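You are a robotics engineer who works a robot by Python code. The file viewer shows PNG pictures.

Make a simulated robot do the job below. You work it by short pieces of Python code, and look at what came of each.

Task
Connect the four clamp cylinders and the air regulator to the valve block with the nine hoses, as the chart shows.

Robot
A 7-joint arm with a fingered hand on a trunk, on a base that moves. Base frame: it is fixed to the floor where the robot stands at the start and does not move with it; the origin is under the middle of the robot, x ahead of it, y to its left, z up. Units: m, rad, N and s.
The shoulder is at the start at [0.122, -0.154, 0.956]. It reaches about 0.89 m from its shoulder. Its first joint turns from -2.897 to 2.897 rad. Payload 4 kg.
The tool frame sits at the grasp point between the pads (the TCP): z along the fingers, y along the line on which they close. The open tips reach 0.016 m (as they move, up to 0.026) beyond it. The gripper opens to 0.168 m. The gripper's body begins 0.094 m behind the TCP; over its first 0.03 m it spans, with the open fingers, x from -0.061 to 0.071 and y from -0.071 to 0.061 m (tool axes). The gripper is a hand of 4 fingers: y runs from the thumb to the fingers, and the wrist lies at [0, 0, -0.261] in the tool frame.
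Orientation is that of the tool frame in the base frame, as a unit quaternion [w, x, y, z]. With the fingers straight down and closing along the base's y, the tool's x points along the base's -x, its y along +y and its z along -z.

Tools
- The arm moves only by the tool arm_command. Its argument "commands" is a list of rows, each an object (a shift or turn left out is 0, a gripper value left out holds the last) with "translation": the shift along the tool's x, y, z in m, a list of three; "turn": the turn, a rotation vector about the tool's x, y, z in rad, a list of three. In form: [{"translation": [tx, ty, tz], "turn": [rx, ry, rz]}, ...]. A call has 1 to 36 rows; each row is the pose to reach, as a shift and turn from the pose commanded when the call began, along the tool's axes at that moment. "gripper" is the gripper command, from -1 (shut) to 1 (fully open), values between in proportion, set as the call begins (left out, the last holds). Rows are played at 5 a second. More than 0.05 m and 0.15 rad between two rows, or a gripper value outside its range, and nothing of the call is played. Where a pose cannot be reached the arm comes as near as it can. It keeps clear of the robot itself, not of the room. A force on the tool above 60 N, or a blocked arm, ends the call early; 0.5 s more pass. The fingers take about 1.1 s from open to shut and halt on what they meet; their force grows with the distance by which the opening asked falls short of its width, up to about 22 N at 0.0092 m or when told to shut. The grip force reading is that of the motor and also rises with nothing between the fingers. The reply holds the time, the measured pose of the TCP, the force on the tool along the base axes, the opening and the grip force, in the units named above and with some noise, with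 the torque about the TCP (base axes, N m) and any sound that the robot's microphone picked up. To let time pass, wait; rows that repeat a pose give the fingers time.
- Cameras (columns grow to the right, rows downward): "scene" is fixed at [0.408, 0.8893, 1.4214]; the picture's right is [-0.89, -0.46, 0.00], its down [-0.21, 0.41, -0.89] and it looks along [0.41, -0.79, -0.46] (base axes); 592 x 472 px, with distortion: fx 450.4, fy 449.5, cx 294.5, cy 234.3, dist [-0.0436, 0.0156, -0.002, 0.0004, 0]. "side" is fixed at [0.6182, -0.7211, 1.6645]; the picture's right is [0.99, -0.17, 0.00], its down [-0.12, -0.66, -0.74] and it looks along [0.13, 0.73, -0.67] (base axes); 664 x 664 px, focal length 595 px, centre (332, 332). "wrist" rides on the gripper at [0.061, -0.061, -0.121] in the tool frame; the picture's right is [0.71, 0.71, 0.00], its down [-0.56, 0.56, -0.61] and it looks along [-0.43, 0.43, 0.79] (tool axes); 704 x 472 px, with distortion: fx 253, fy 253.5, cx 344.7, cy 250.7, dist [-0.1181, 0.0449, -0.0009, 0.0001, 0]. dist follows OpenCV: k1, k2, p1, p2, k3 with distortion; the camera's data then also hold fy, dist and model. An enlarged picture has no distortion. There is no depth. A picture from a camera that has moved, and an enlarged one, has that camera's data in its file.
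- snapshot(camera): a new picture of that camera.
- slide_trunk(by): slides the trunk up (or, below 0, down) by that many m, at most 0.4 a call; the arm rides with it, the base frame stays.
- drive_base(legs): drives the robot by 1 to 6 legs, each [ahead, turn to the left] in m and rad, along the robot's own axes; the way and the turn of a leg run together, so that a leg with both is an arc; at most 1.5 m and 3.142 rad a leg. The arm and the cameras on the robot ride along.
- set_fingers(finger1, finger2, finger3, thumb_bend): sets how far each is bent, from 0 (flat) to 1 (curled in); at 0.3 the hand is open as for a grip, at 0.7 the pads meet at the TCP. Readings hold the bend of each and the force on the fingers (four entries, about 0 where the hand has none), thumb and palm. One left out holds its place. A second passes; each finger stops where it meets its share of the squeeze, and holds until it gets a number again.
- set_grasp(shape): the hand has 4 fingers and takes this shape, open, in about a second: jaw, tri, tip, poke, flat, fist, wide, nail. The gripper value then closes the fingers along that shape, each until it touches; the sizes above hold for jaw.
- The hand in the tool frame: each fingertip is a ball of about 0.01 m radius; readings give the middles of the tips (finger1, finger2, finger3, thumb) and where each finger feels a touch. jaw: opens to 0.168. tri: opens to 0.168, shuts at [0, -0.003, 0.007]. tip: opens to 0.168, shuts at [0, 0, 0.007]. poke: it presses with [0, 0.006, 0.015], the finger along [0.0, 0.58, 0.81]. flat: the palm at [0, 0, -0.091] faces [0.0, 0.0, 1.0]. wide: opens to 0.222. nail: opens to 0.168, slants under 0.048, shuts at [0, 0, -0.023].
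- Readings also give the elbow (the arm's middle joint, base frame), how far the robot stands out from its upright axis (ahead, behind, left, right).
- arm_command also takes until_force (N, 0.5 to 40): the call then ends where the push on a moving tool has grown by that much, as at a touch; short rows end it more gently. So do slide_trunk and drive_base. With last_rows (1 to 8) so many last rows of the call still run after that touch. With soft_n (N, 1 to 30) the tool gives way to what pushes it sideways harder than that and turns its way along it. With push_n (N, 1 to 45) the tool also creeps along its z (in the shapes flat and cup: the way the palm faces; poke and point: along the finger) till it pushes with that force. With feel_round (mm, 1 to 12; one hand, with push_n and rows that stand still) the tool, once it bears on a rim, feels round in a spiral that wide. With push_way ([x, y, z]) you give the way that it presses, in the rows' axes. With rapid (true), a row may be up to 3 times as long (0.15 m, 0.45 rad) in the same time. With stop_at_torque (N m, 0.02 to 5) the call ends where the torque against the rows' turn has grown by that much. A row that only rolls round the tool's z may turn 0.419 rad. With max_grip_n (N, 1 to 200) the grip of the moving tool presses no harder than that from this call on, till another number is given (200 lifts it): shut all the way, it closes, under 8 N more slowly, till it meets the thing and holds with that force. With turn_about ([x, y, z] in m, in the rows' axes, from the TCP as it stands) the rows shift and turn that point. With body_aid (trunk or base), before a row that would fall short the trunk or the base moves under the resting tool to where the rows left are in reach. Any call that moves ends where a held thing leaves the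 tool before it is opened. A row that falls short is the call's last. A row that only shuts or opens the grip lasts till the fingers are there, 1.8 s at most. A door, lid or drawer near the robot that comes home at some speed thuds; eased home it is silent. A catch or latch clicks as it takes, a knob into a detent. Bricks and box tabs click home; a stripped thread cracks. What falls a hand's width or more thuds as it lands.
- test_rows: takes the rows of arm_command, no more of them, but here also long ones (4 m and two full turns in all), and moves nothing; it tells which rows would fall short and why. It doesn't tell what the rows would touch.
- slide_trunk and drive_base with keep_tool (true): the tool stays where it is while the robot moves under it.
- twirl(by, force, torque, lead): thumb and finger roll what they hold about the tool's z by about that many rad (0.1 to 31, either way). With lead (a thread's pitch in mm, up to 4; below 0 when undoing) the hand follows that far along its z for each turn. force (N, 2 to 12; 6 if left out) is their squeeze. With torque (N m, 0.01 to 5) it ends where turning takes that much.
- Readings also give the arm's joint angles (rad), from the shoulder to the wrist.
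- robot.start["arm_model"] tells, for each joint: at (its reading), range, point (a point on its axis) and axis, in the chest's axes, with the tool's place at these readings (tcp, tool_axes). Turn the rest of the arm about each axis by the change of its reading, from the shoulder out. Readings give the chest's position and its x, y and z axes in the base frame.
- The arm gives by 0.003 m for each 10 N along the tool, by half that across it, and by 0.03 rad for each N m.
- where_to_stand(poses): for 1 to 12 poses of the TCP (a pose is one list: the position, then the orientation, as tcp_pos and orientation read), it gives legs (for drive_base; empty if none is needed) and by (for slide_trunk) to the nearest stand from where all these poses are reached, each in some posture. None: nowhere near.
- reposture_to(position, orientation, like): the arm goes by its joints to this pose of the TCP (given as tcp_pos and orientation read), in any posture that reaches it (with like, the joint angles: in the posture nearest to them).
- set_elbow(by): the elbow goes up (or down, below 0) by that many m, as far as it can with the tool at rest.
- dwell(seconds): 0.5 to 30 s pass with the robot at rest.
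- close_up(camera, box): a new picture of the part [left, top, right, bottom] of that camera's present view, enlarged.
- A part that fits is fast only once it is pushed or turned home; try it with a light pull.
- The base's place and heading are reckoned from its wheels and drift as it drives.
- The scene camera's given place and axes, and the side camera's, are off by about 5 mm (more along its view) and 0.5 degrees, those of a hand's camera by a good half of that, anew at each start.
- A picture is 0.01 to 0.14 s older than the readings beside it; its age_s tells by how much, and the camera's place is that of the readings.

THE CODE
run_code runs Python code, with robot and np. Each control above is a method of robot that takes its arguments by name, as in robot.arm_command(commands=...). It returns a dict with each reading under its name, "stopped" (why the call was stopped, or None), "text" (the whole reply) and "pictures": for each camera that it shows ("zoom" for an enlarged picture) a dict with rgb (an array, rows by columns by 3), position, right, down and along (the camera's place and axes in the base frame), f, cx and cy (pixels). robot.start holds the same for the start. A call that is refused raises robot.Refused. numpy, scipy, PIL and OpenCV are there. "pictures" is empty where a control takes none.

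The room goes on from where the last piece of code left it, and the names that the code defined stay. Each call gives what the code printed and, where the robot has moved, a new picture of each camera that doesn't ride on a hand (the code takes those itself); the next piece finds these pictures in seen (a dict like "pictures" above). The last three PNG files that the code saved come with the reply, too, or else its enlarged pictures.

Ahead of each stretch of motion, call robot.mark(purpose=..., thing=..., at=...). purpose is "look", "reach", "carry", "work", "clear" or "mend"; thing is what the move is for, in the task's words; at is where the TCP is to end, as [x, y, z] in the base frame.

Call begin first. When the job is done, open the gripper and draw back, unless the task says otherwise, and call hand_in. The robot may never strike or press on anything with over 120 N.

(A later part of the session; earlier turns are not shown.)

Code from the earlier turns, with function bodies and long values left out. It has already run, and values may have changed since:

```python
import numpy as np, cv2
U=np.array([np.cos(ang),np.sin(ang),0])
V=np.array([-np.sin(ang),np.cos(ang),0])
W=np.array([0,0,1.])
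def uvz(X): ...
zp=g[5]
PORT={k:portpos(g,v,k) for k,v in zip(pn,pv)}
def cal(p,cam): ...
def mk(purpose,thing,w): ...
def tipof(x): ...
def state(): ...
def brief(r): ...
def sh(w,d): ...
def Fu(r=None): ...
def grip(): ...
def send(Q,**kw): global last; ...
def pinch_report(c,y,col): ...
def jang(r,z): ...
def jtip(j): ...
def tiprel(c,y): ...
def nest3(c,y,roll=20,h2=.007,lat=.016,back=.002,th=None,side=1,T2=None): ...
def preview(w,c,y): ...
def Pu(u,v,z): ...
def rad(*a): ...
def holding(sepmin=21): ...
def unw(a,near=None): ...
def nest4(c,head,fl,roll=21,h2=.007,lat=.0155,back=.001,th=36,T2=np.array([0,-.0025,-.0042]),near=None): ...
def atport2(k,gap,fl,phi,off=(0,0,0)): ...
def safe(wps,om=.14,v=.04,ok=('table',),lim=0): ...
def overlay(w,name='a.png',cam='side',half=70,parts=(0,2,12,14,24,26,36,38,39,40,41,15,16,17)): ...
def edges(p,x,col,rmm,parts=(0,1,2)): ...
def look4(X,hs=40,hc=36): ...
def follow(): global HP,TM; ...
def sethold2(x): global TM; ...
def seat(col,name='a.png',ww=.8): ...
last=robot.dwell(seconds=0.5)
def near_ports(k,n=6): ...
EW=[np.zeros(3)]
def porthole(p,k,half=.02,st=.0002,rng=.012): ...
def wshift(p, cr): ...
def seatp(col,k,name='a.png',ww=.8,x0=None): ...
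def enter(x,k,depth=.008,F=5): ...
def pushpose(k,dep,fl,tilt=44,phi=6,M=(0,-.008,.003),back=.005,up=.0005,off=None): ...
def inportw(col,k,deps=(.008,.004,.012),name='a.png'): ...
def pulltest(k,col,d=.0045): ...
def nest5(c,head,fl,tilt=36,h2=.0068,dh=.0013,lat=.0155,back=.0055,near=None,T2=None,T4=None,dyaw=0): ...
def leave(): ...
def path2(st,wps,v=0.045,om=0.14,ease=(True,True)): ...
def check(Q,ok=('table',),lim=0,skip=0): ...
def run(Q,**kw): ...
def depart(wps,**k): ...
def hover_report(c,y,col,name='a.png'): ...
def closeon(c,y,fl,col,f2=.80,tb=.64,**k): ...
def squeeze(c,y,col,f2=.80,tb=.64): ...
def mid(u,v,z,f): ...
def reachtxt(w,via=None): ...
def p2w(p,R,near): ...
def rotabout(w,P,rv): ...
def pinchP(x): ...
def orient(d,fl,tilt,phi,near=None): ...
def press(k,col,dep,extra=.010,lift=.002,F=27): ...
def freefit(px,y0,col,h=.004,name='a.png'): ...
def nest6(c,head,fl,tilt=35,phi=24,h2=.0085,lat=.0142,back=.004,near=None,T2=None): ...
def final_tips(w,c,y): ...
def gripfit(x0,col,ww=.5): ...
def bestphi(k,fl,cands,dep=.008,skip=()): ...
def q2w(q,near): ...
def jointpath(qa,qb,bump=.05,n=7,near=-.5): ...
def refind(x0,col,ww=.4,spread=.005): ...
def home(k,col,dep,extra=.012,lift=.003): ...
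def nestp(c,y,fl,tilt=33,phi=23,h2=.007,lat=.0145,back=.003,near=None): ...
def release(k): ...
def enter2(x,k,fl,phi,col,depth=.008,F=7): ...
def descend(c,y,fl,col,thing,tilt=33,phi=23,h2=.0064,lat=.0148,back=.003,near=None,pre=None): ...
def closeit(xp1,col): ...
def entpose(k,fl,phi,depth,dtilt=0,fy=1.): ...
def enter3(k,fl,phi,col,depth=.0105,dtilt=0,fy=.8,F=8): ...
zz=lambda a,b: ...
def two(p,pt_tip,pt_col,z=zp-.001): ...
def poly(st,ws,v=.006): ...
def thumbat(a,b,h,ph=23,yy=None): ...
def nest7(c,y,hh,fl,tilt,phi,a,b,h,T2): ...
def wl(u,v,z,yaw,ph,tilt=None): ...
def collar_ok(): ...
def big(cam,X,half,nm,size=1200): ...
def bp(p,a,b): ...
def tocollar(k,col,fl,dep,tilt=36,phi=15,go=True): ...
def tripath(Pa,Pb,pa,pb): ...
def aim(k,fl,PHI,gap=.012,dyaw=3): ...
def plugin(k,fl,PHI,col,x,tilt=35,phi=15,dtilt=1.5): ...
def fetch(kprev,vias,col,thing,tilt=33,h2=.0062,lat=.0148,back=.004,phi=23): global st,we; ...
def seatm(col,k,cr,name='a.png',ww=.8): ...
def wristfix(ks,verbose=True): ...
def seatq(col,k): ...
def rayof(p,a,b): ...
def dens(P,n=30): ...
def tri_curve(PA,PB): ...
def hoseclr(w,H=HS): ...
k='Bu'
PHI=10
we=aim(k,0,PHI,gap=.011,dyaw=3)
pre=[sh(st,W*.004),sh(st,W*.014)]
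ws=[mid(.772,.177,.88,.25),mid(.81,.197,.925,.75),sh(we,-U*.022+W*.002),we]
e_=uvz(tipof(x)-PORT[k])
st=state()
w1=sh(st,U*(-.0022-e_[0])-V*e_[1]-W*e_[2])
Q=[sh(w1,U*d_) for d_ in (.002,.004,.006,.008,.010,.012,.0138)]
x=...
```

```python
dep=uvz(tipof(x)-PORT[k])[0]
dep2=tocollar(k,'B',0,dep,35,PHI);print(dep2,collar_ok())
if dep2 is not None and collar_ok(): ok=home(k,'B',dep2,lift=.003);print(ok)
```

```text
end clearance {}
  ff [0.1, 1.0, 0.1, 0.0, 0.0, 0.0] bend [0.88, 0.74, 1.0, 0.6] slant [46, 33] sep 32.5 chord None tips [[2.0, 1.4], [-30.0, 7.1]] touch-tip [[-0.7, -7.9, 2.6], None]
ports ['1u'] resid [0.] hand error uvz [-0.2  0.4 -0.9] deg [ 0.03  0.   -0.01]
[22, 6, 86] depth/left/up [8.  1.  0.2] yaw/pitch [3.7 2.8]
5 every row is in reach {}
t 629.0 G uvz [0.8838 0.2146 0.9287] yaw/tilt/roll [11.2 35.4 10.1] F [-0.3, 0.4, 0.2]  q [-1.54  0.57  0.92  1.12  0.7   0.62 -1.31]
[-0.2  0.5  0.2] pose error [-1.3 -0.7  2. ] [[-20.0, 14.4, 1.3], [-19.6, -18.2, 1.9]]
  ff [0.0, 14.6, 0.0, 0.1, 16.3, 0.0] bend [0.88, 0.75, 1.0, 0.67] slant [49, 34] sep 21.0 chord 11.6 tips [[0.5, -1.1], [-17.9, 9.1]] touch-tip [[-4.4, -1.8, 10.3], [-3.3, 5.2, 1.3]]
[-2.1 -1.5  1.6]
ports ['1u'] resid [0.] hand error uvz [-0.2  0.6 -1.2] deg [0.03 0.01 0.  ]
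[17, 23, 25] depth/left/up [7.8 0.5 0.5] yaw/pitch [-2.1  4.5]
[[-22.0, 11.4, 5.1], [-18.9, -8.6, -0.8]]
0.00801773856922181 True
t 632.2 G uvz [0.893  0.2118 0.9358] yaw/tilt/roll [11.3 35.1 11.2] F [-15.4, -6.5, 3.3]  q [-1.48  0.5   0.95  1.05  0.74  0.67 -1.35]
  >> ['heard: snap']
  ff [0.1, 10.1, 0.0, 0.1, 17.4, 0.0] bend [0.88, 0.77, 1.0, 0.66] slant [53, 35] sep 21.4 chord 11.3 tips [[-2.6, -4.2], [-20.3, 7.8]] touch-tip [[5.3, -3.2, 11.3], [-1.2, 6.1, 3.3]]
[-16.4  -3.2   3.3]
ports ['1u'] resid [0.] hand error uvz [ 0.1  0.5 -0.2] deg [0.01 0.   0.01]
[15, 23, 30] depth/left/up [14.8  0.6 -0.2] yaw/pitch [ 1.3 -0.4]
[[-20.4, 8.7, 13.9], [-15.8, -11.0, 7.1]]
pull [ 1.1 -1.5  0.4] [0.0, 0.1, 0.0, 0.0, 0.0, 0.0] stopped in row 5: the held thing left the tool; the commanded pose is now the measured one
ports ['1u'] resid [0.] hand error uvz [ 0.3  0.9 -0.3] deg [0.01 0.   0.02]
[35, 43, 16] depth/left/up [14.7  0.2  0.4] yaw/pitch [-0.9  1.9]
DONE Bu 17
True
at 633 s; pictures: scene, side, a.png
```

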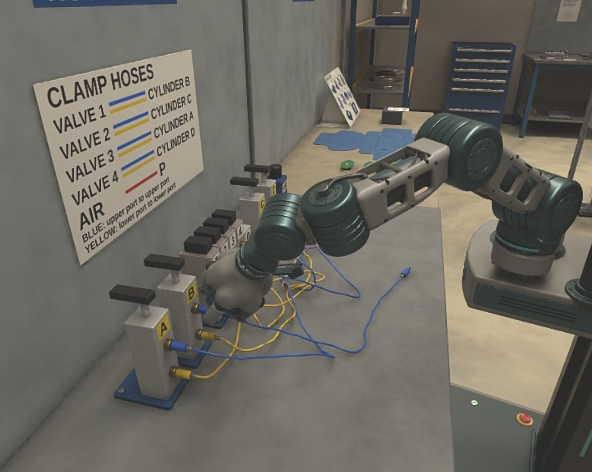

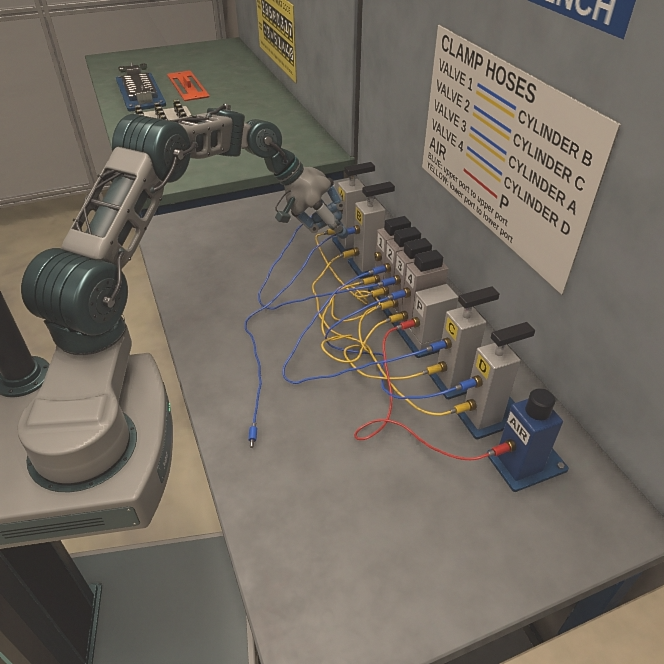

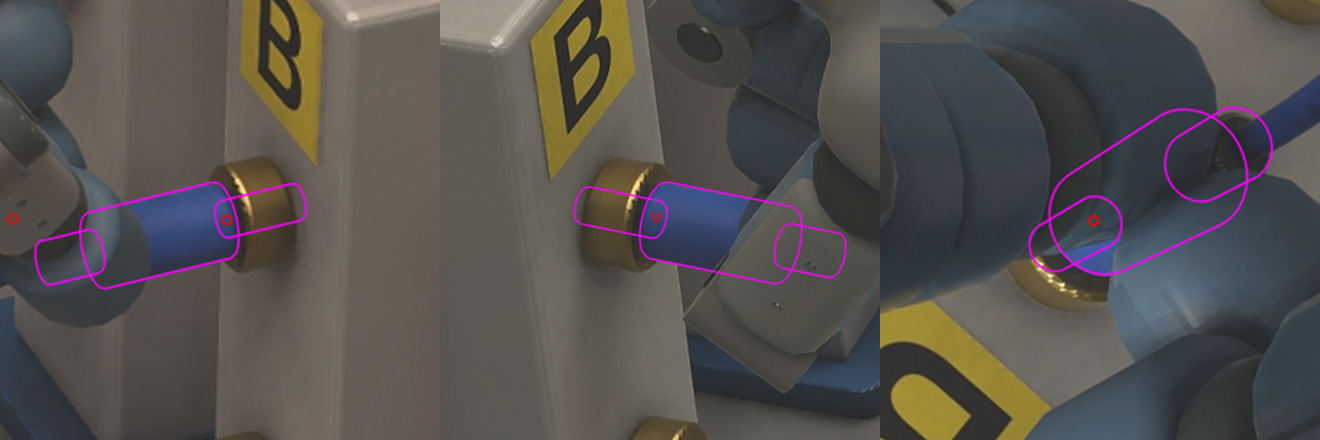

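```python
pS=cal(robot.snapshot(camera='side')['pictures']['side'],'side')
xp=freefit((253,433),-88,'B',0.0,'c.png')
c,y=xp[:3].copy(),xp[3];c[2]=zp;wn=nestp(c,y,0,near=-1.5);wh=sh(wn,W*.025);print(uvz(wh[:3]),np.degrees(wh[3:6]))
st=state();we=wh;uc=uvz(wh[:3])
viasb=lambda:[mid(.73,.06,.975,.35),mid(uc[0]+.02,uc[1]+.04,.905,.9)]
Q=depart(viasb()+[wh]);print(check(Q,skip=2),reachtxt(wn,viasb()+[wh]))
```

```text
[ 0.5604 -0.1805  0.8256] [-99.    0.1] [121, 65] over bench -1.1
[ 0.5727 -0.1897  0.8477] [-92.6109  32.9848  23.    ]
19 every row is in reach {}
True every row is in reach
at 633 s; pictures: scene, side, c.png
```

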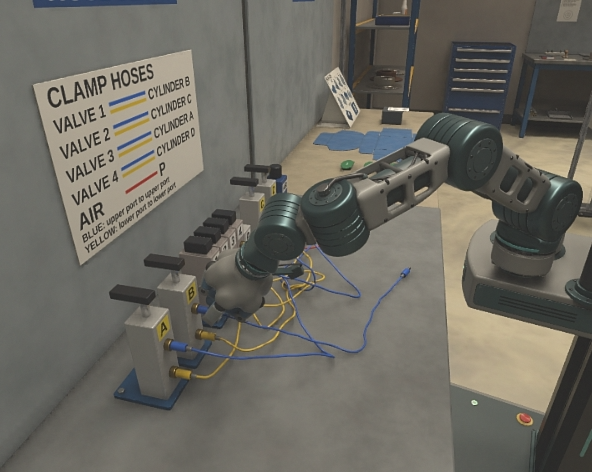

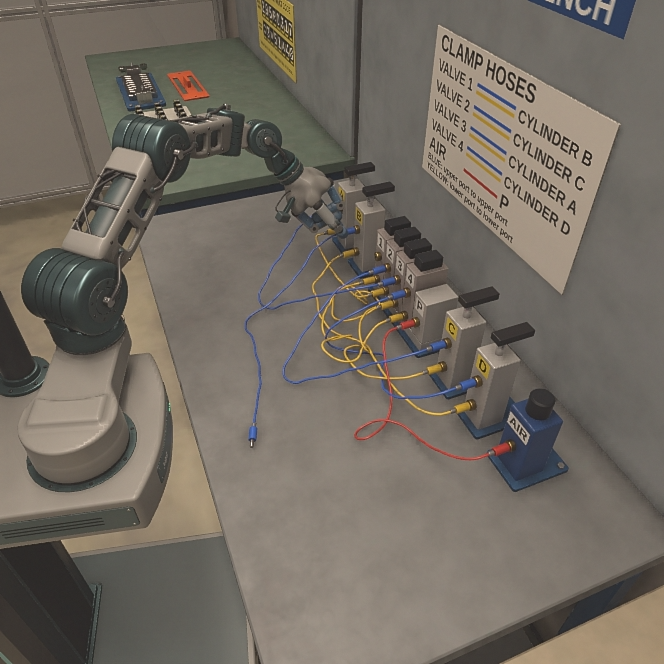

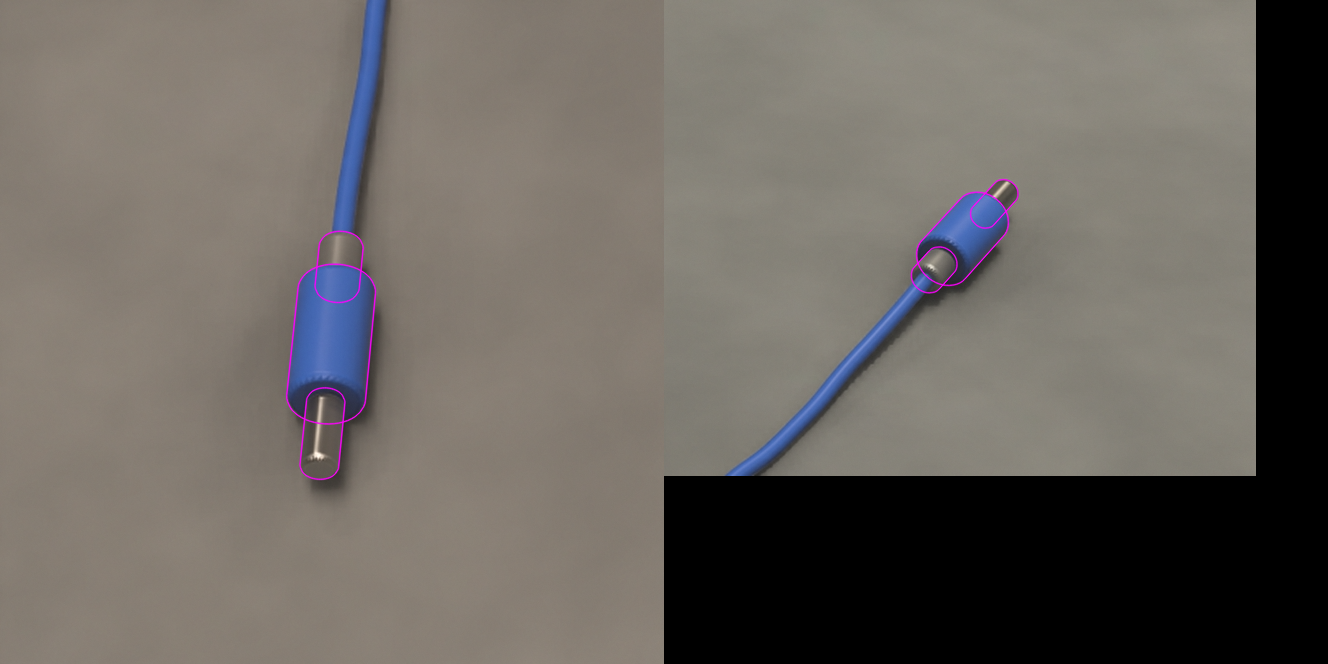

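```python
x=fetch(k,viasb,'B','blue hose plug for valve 1 upper port',h2=.0060)
print(x)
```

```text
ff [0.0, 0.0, 0.0, 0.1, 0.0, 0.0] bend [0.88, 0.74, 1.0, 0.56] slant [46, 29] sep 41.5 chord None tips [[2.0, 1.6], [-39.1, 7.5]] touch-tip [None, None]
19 every row is in reach {}
t 638.9 G uvz [ 0.5716 -0.1897  0.8485] yaw/tilt/roll [-92.7  32.7  23.1] F [-0.5, 0.2, 0.0]  q [-1.77  1.55  0.85  1.67  0.86  1.03 -0.3 ]
  ff [0.0, 0.0, 0.1, 0.0, 0.0, 0.0] bend [0.88, 0.78, 1.0, 0.58] slant [56, 30] sep 33.3 chord None tips [[-5.2, -7.2], [-35.1, 7.5]] touch-tip [None, None]
plug moved [-0.0041  0.0269 -1.0643] -0.0 [94, 52, 61] tips [[-3.7, 13.7, 34.5], [1.5, -19.2, 33.4]]
6 every row is in reach {'table': (-0.9, 4, 12)}
t 642.0 G uvz [ 0.5747 -0.1891  0.8204] yaw/tilt/roll [-92.7  33.3  23. ] F [1.1, 0.5, 0.5]  q [-1.76  1.55  0.92  1.65  0.8   0.99 -0.23]
[1.2 0.3 0.5] [6.2 5.1] [[-5.5, 16.2, 6.2], [-0.2, -16.7, 5.1]]
  ff [0.1, 0.0, 0.0, 0.0, 0.1, 0.1] bend [0.88, 0.78, 1.0, 0.58] slant [56, 30] sep 33.3 chord None tips [[-5.2, -7.2], [-35.1, 7.5]] touch-tip [None, None]
[ 0.5605 -0.1805  0.8254] [-99.3   0.2] [98, 37, 44]
[[-5.5, 16.1, 7.5], [-0.1, -16.8, 6.4]]
  ff [0.0, 13.0, 0.0, 0.0, 20.3, 0.0] bend [0.88, 0.78, 1.0, 0.63] slant [55, 34] sep 25.8 chord 18.7 tips [[-4.0, -6.2], [-25.7, 7.8]] touch-tip [[3.2, -2.5, 7.5], [3.7, 3.2, 3.1]]
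F [-3.1  2.3  8.9] plug moved [ 1.8 -1.9  0.4] [5.4 0.5] [53, 16, 56] tips [[-3.8, 12.7, 7.2], [-1.0, -12.7, 3.8]] tipz [6.3 2.9] [{'ax': (-3.2), 'rad': (7.4), 'ang': 4}, {'ax': (-1.9), 'rad': (11.2), 'ang': -8}]
HP [ 0.0008 -0.0125  0.0062] HDIR [-0.8415  0.1966  0.5032]
[ 0.588  -0.0618  0.8258 -1.6378  0.0089]
at 643 s; pictures: scene, side, b.png, a.png
```

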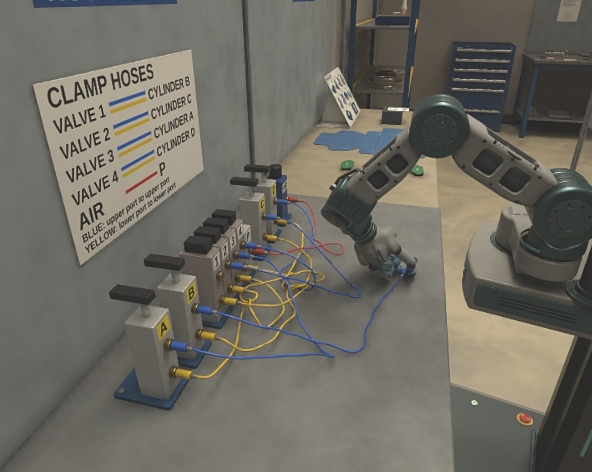

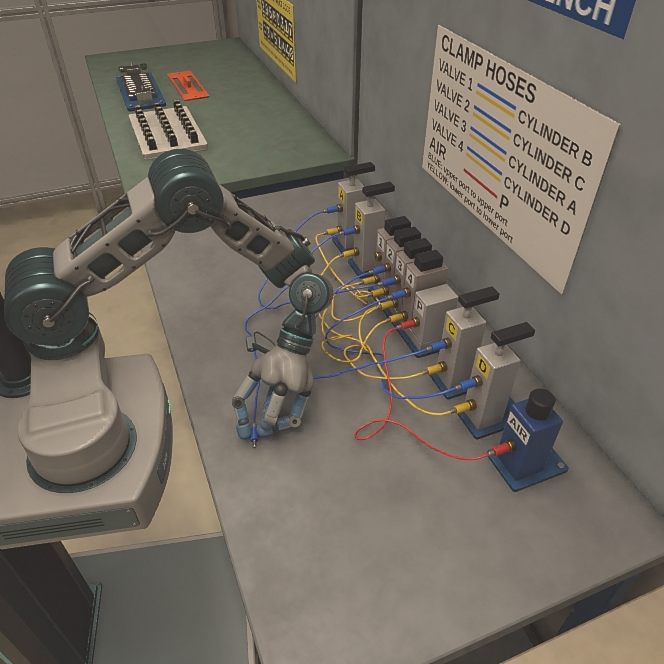

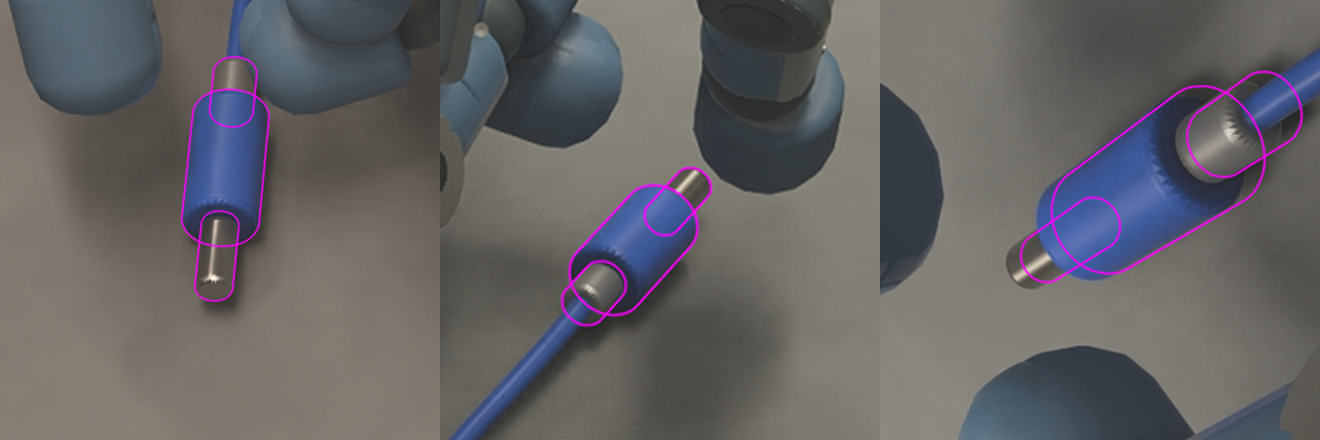

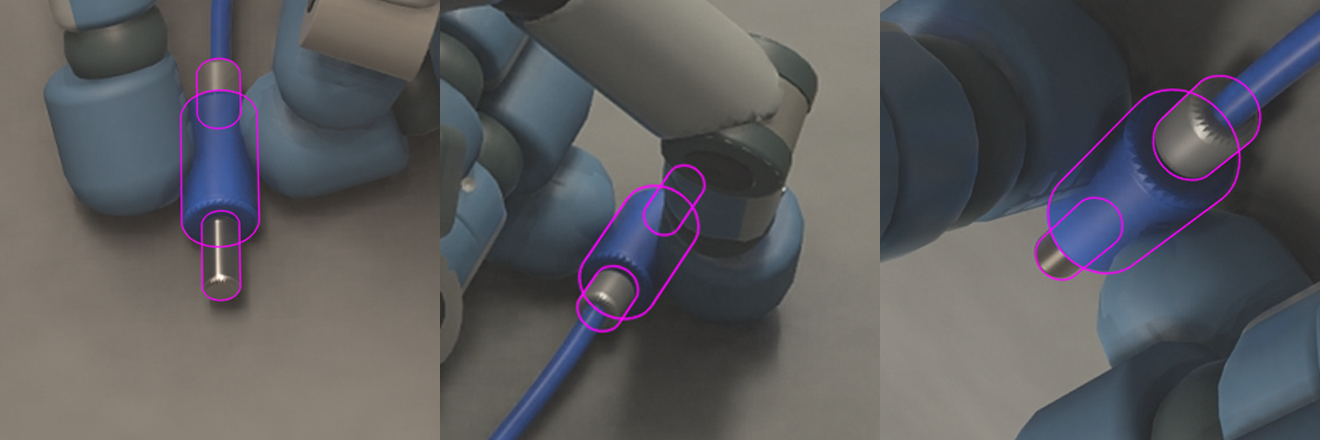

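```python
k='1u';PHI=16;st=state();bestphi(k,0,(12,16,20))
we=aim(k,0,PHI,gap=.011,dyaw=4);pre=[sh(st,W*.004),sh(st,W*.014)]
ws=[wl(.615,-.165,.88,-66,20),wl(.70,-.06,.94,-26,17),wl(.80,.088,.956,3,PHI),sh(we,-U*.022+W*.005),we]
Q=pre+path2(pre[-1],ws,v=.03,om=.125);print(uvz(we[:3]),np.degrees(we[3:6]).round(1),reachtxt(atport2(k,-.016,0,PHI),ws))
if check(Q,skip=2):
    mk('carry','blue hose plug to valve 1 upper port',we);run(Q);grip()
    if holding(): ps,x=seatq('B',k)
```

```text
12 [ 6.9 32.4] {}
16 [ 9.1 32.6] {}
20 [11.2 32.7] {}
[0.8839 0.1034 0.9281] [13.1 32.6 16. ] every row is in reach
23 every row is in reach {}
t 648.4 G uvz [0.8849 0.1041 0.9269] yaw/tilt/roll [13.6 32.6 16.4] F [-0.3, 0.0, 0.0]  q [-1.69  0.92  0.83  1.29  0.63  0.56 -1.44]
  ff [0.0, 14.7, 0.0, 0.0, 13.6, 0.0] bend [0.88, 0.76, 1.0, 0.63] slant [52, 37] sep 24.0 chord 13.1 tips [[-0.4, -3.6], [-22.4, 6.1]] touch-tip [[3.1, -3.0, 7.6], [1.2, 6.4, 1.2]]
ports [] resid [] hand error uvz [0. 0. 0.] deg [0. 0. 0.]
[31, 22, 59] depth/left/up [-10.6   2.7  -1.7] yaw/pitch [-2.9  5.2]
at 648 s; pictures: scene, side, a.png
```

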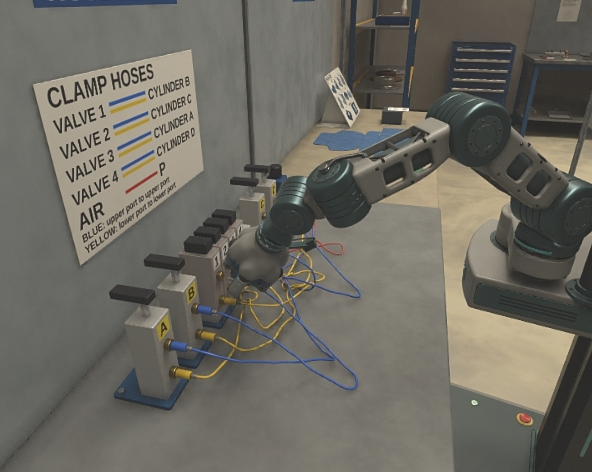

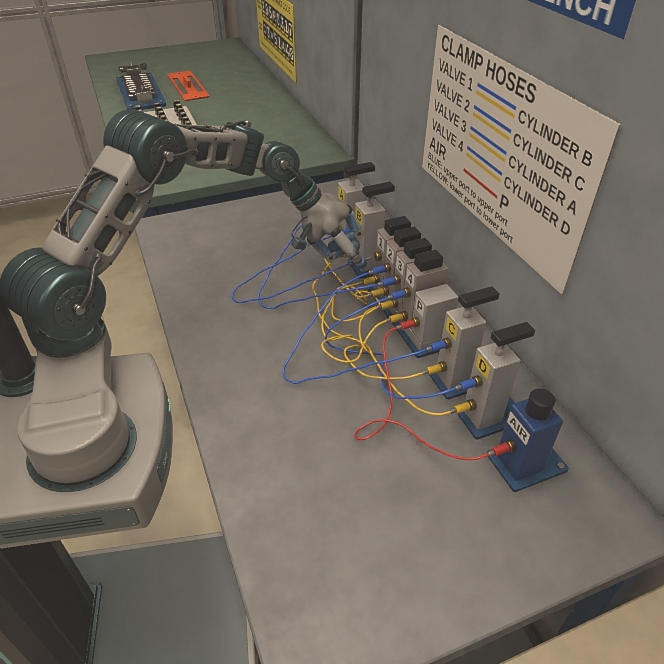

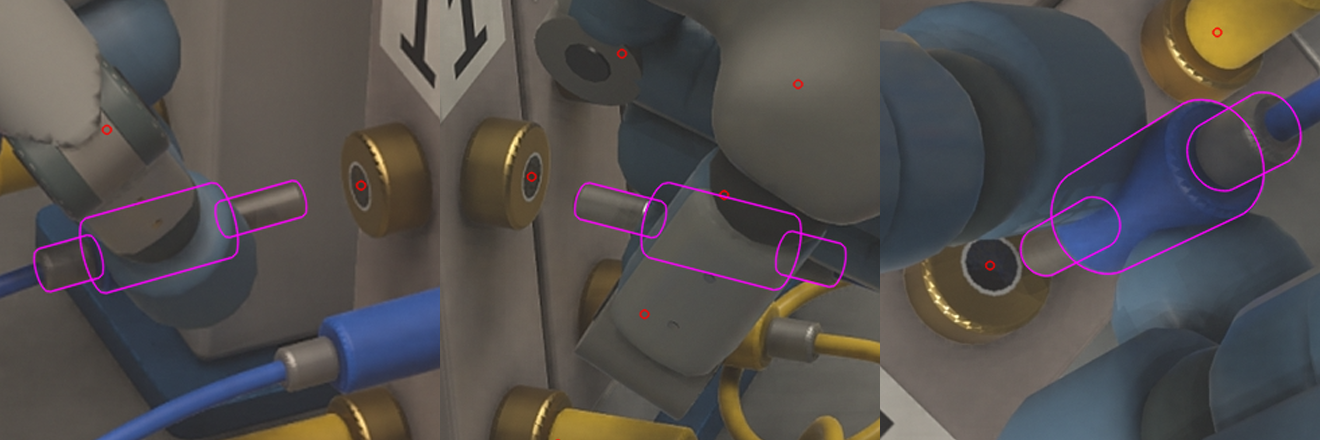

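```python
sethold2(np.r_[x[:3]-EW[0],x[3:]])
wm=entpose(k,0,PHI,0,1.5,.8);w1=sh(wm,-U*.003)
Q=[sh(wm,-U*.007),w1,w1]
if check(Q,ok=('table','port '+k),lim=-2.5):
    mk('work','blue hose plug into port 1u',w1);send(Q,until_force=4);brief(last);grip()
    ps,x=seatq('B',k)
```

```text
3 every row is in reach {}
t 649.5 G uvz [0.8911 0.1007 0.9296] yaw/tilt/roll [15.4 29.  15.8] F [0.0, 0.4, -0.5]  q [-1.63  0.89  0.82  1.26  0.59  0.63 -1.51]
  ff [0.0, 14.7, 0.1, 0.1, 13.6, 0.1] bend [0.88, 0.76, 1.0, 0.63] slant [52, 37] sep 24.0 chord 12.3 tips [[-0.4, -3.6], [-22.4, 6.1]] touch-tip [[2.8, -3.2, 8.5], [1.2, 6.8, 1.0]]
ports [] resid [] hand error uvz [0. 0. 0.] deg [0. 0. 0.]
[26, 24, 46] depth/left/up [-2.   0.4  0.2] yaw/pitch [-1.2  3.5]
at 650 s; pictures: scene, side, a.png
```

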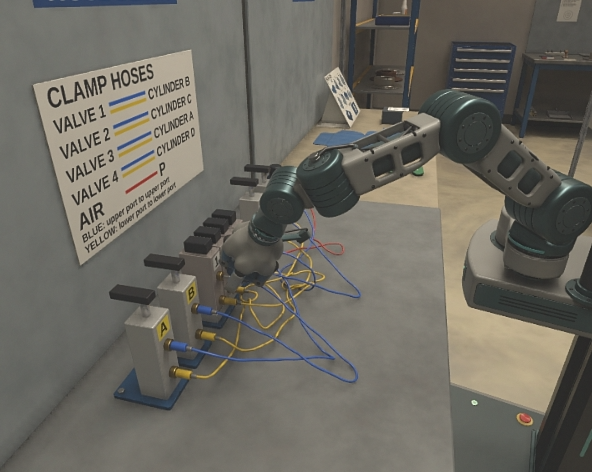

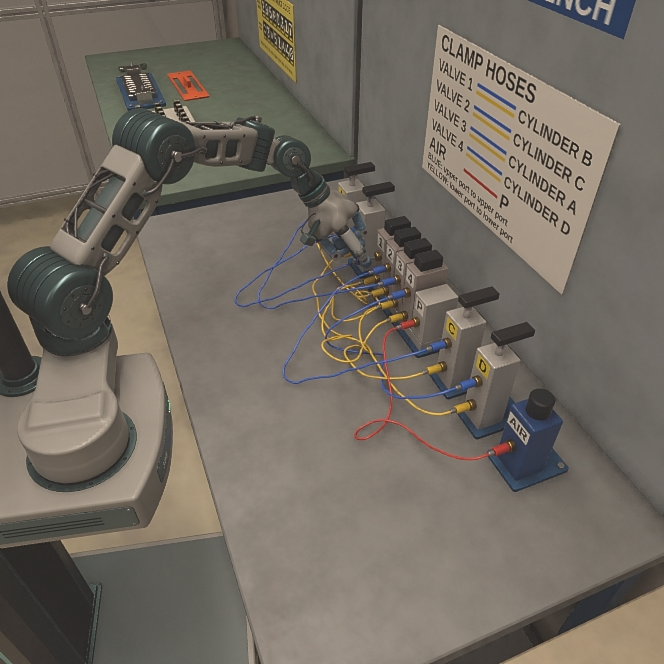

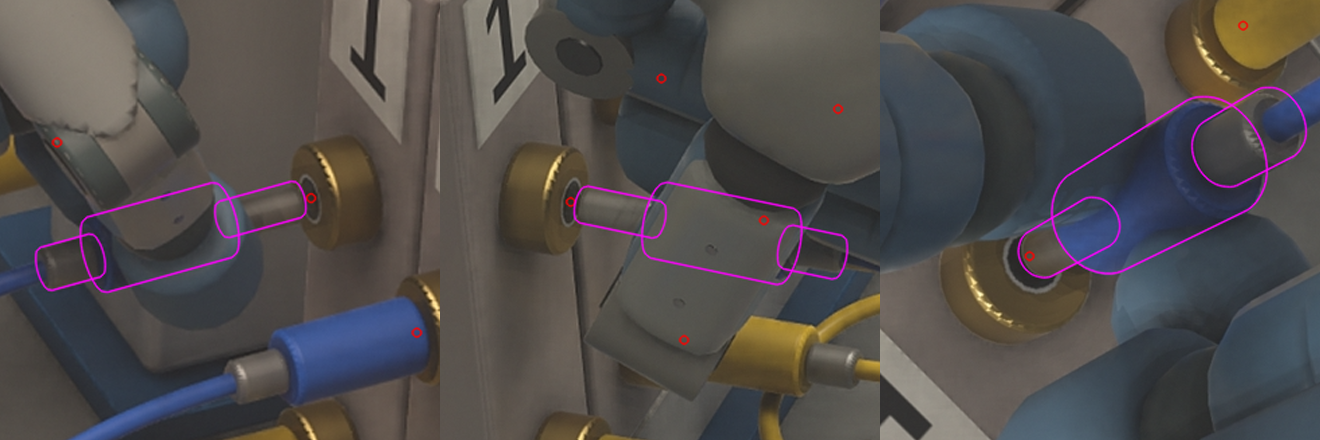

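```python
sethold2(np.r_[x[:3]-EW[0],x[3:]])
Q=[sh(w1,U*d_-V*.0003) for d_ in (.002,.004,.006,.008,.010,.012,.0133)]
if check(Q,ok=('table','port '+k),lim=-2.5):
    mk('work','blue hose plug into port 1u',Q[-1]);send(Q,until_force=7);brief(last);grip();print(Fu())
    ps,x=inportw('B',k)
```

```text
7 every row is in reach {'plug 2u': (7.3, 4, 37), 'valves': (4.3, 6, 26), 'port 1u': (6.7, 6, 36)}
t 651.2 G uvz [0.9023 0.1015 0.9292] yaw/tilt/roll [16.  28.5 16.1] F [-5.9, -1.3, 1.2]  q [-1.58  0.85  0.84  1.21  0.6   0.66 -1.53]
  ff [0.0, 15.3, 0.0, 0.1, 15.1, 0.1] bend [0.88, 0.76, 1.0, 0.63] slant [52, 37] sep 24.0 chord 13.4 tips [[-0.4, -3.6], [-22.4, 6.1]] touch-tip [[3.1, -2.6, 7.0], [1.7, 6.5, 0.9]]
[-6.  -0.   1.2]
ports [] resid [] hand error uvz [0. 0. 0.] deg [0. 0. 0.]
[9, 12, 47] depth/left/up [ 7.5 -0.9 -1. ] yaw/pitch [-0.8  1.4]
at 651 s; pictures: scene, side, a.png
```

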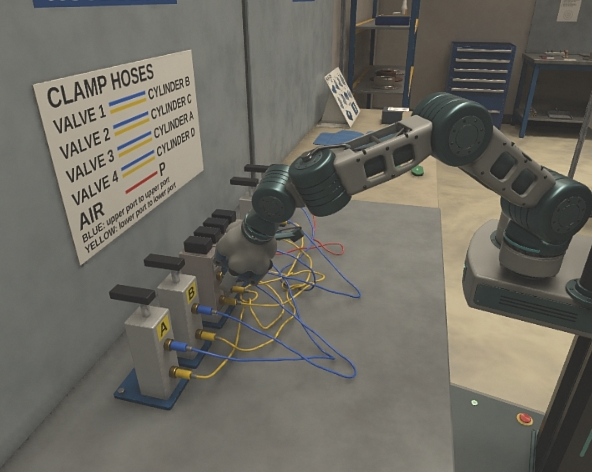

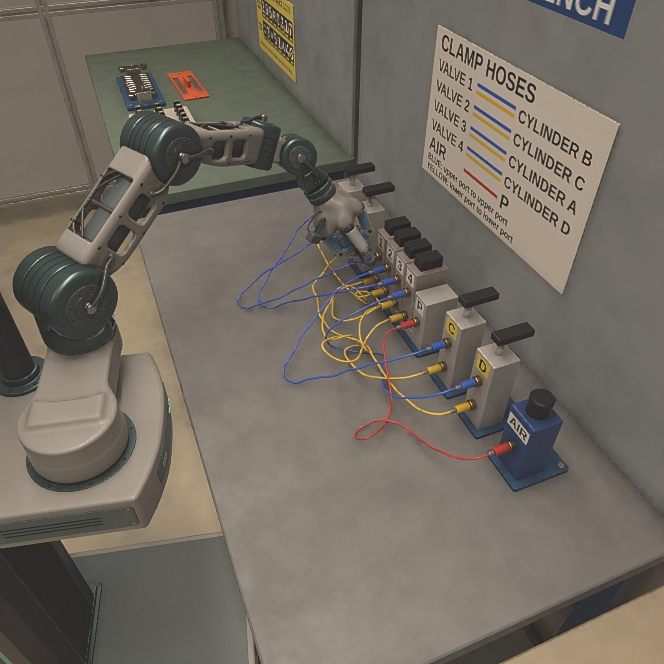

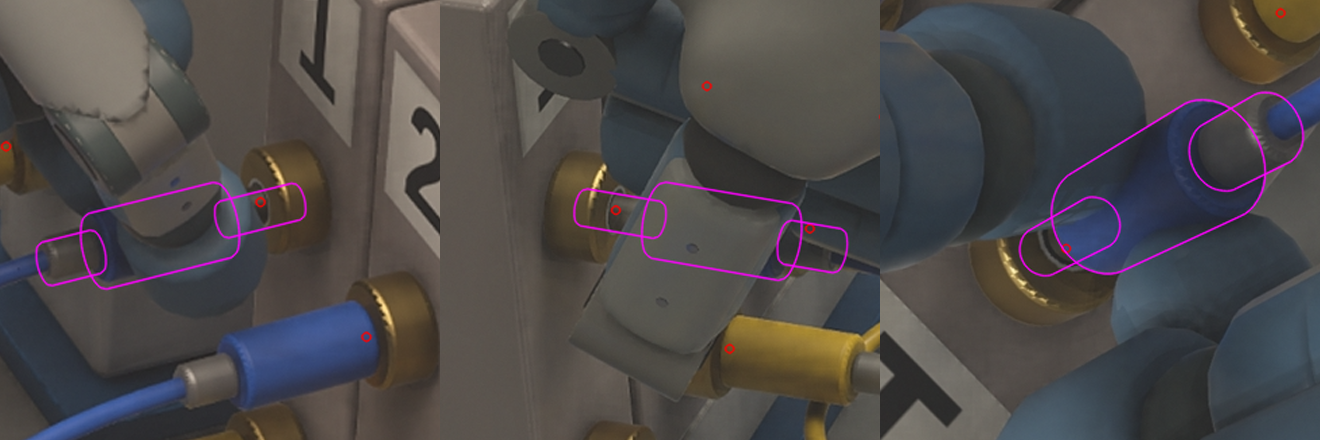

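```python
dep=uvz(tipof(x)-PORT[k])[0]
dep2=tocollar(k,'B',0,dep,35,PHI);print(dep2,collar_ok())
if dep2 is not None and collar_ok(): ok=home(k,'B',dep2,lift=.003);print(ok)
```

```text
end clearance {}
  ff [0.0, 1.5, 0.1, 0.1, 0.0, 0.0] bend [0.88, 0.76, 1.0, 0.6] slant [53, 35] sep 29.6 chord None tips [[-0.1, -4.6], [-27.7, 6.1]] touch-tip [[1.4, -4.0, 6.9], None]
ports [] resid [] hand error uvz [0. 0. 0.] deg [0. 0. 0.]
[32, 10, 70] depth/left/up [ 8.5  0.8 -0.4] yaw/pitch [3.3 0.9]
5 every row is in reach {'valves': (8.0, 0, 26), 'plug 2u': (5.3, 0, 37)}
t 654.2 G uvz [0.8852 0.1019 0.9255] yaw/tilt/roll [14.8 35.6 15.8] F [-0.4, -0.5, -0.9]  q [-1.72  0.97  0.8   1.37  0.59  0.45 -1.41]
[-0.5 -0.4 -0.9] pose error [ 0.  -1.4 -0.3] [[-18.4, 13.9, -1.3], [-18.3, -18.1, 1.0]]
  ff [0.1, 13.1, 0.1, 0.0, 15.5, 0.1] bend [0.88, 0.75, 1.0, 0.67] slant [49, 33] sep 22.7 chord 10.5 tips [[1.0, -1.3], [-18.9, 9.5]] touch-tip [[-1.8, -3.2, 8.3], [-2.6, 6.7, 0.4]]
[-2.5 -1.5  1.4]
ports [] resid [] hand error uvz [0. 0. 0.] deg [0. 0. 0.]
[22, 18, 17] depth/left/up [ 8.1  1.2 -0.9] yaw/pitch [0.5 1.3]
[[-21.4, 13.5, 0.9], [-17.0, -8.4, -2.7]]
0.007990560833246311 True
t 657.5 G uvz [0.8914 0.1021 0.9284] yaw/tilt/roll [14.2 34.8 16.2] F [-20.8, -8.5, -0.1]  q [-1.68  0.92  0.82  1.32  0.61  0.5  -1.43]
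  >> ['heard: snap']
  ff [0.0, 14.0, 0.1, 0.0, 24.4, 0.1] bend [0.88, 0.75, 1.0, 0.66] slant [48, 34] sep 22.3 chord 12.4 tips [[0.2, -0.6], [-20.2, 8.5]] touch-tip [[-4.3, -3.4, 7.4], [-4.0, 4.9, 0.9]]
[-22.1  -4.   -0.1]
ports [] resid [] hand error uvz [0. 0. 0.] deg [0. 0. 0.]
[19, 18, 27] depth/left/up [14.6 -0.5  0.4] yaw/pitch [-1.8  0.7]
[[-20.1, 12.4, 1.9], [-17.8, -9.6, -0.9]]
pull [ 7.  -2.3  0.6] [0.0, 11.0, 0.1, 0.1, 12.3, 0.0] None
ports [] resid [] hand error uvz [0. 0. 0.] deg [0. 0. 0.]
[15, 18, 24] depth/left/up [14.4  1.4  0.6] yaw/pitch [0.8 0.9]
DONE 1u 18
True
at 659 s; pictures: scene, side, a.png
```

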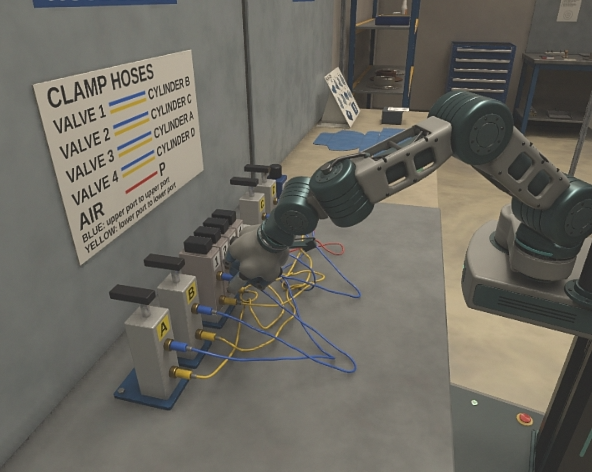

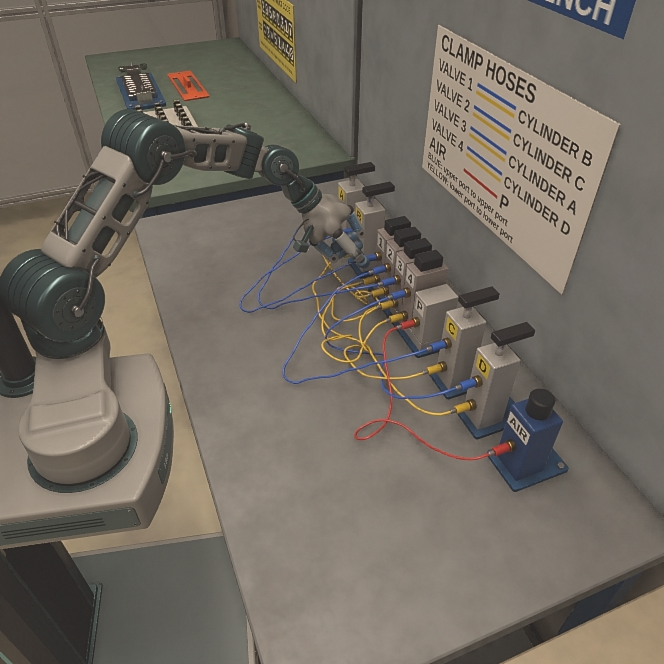

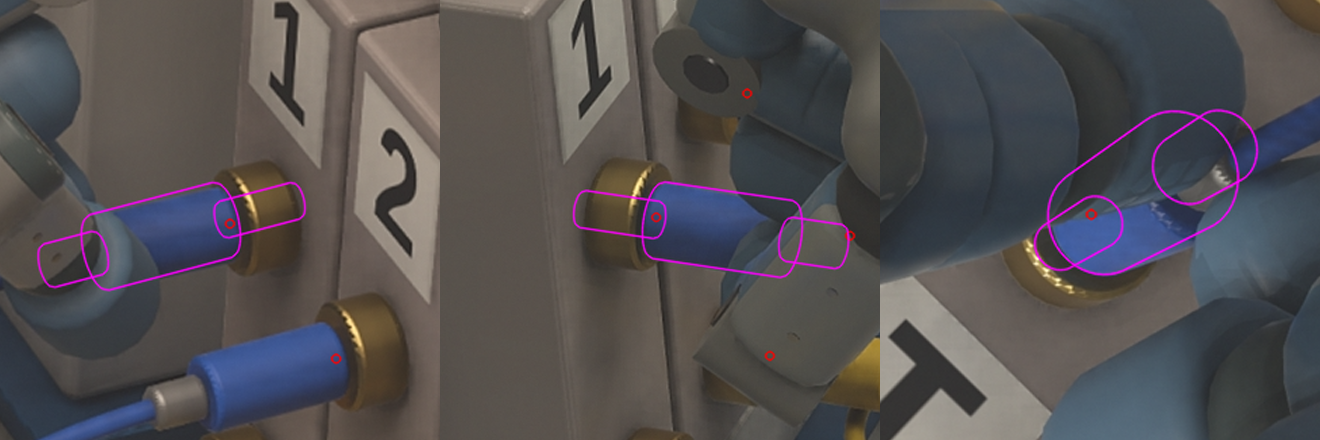

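```python
release(k);st=state()
wf=wl(.64,.06,1.08,8,0,25)
Q=depart([wl(.76,.085,1.025,11,8,30),wf])
if check(Q,skip=2):
    mk('clear','hose plugs and valve block',wf)
    n1=next(i for i,q in enumerate(Q) if uvz(q[:3])[0]<.79 and q[2]>1.0)
    run(Q[:n1+1])
    if not last['stopped']: send(Q[n1+1:]+[Q[-1]],gripper=1.0);brief(last);print(last['bend'],last['grip_width'])
```

```text
ff [0.0, 0.0, 0.1, 0.0, 0.0, 0.0] bend [0.88, 0.74, 1.0, 0.56] slant [46, 29] sep 41.9 chord None tips [[2.5, 1.3], [-39.0, 6.8]] touch-tip [None, None]
11 every row is in reach {}
t 661.6 G uvz [0.7685 0.0885 1.0175] yaw/tilt/roll [11.2 30.8  9.3] F [0.4, 0.9, -0.2]  q [-1.92  1.17  0.34  1.7   0.52  0.65 -1.4 ]
t 663.9 G uvz [0.6407 0.0572 1.0808] yaw/tilt/roll [ 8.2 25.1  0.1] F [-0.9, -0.3, -0.2]  q [-1.64  0.83 -0.37  2.2   0.44  0.91 -1.32]
[0.3, 0.3, 0.3, 0.3] 0.1675
at 664 s; pictures: scene, side
```

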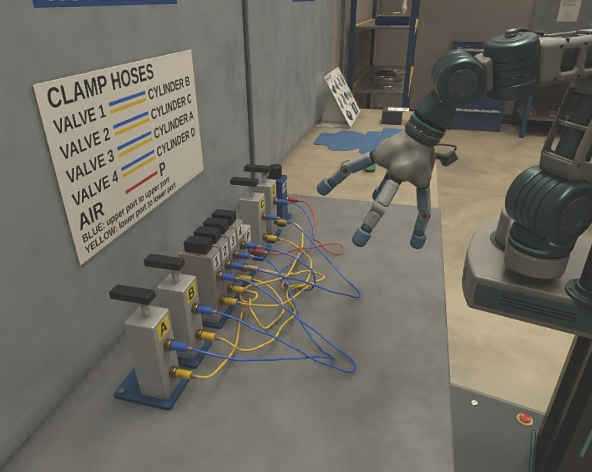

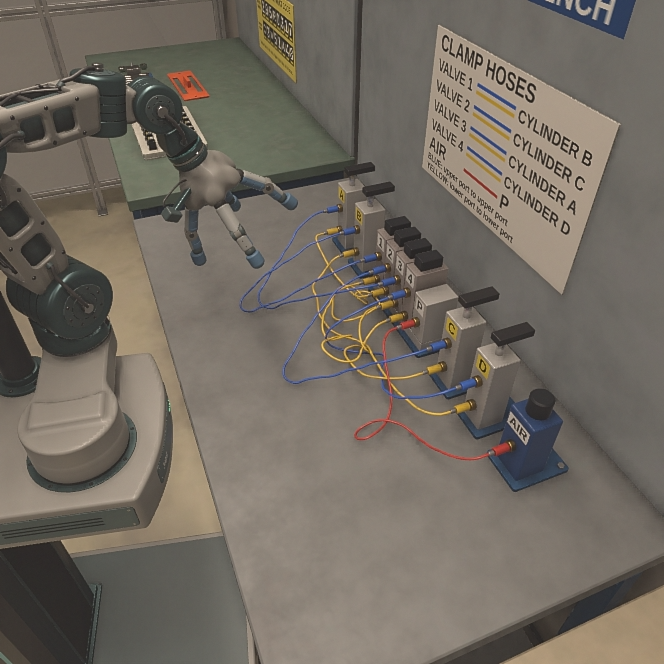

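```python
big('side',Pu(.82,.10,.87),95,'s1.png',1400);big('side',Pu(.85,-.17,.87),100,'s2.png',1400);big('scene',Pu(.82,.05,.87),115,'c1.png',1400)
```

```text
at 664 s; pictures: s1.png, s2.png, c1.png
```

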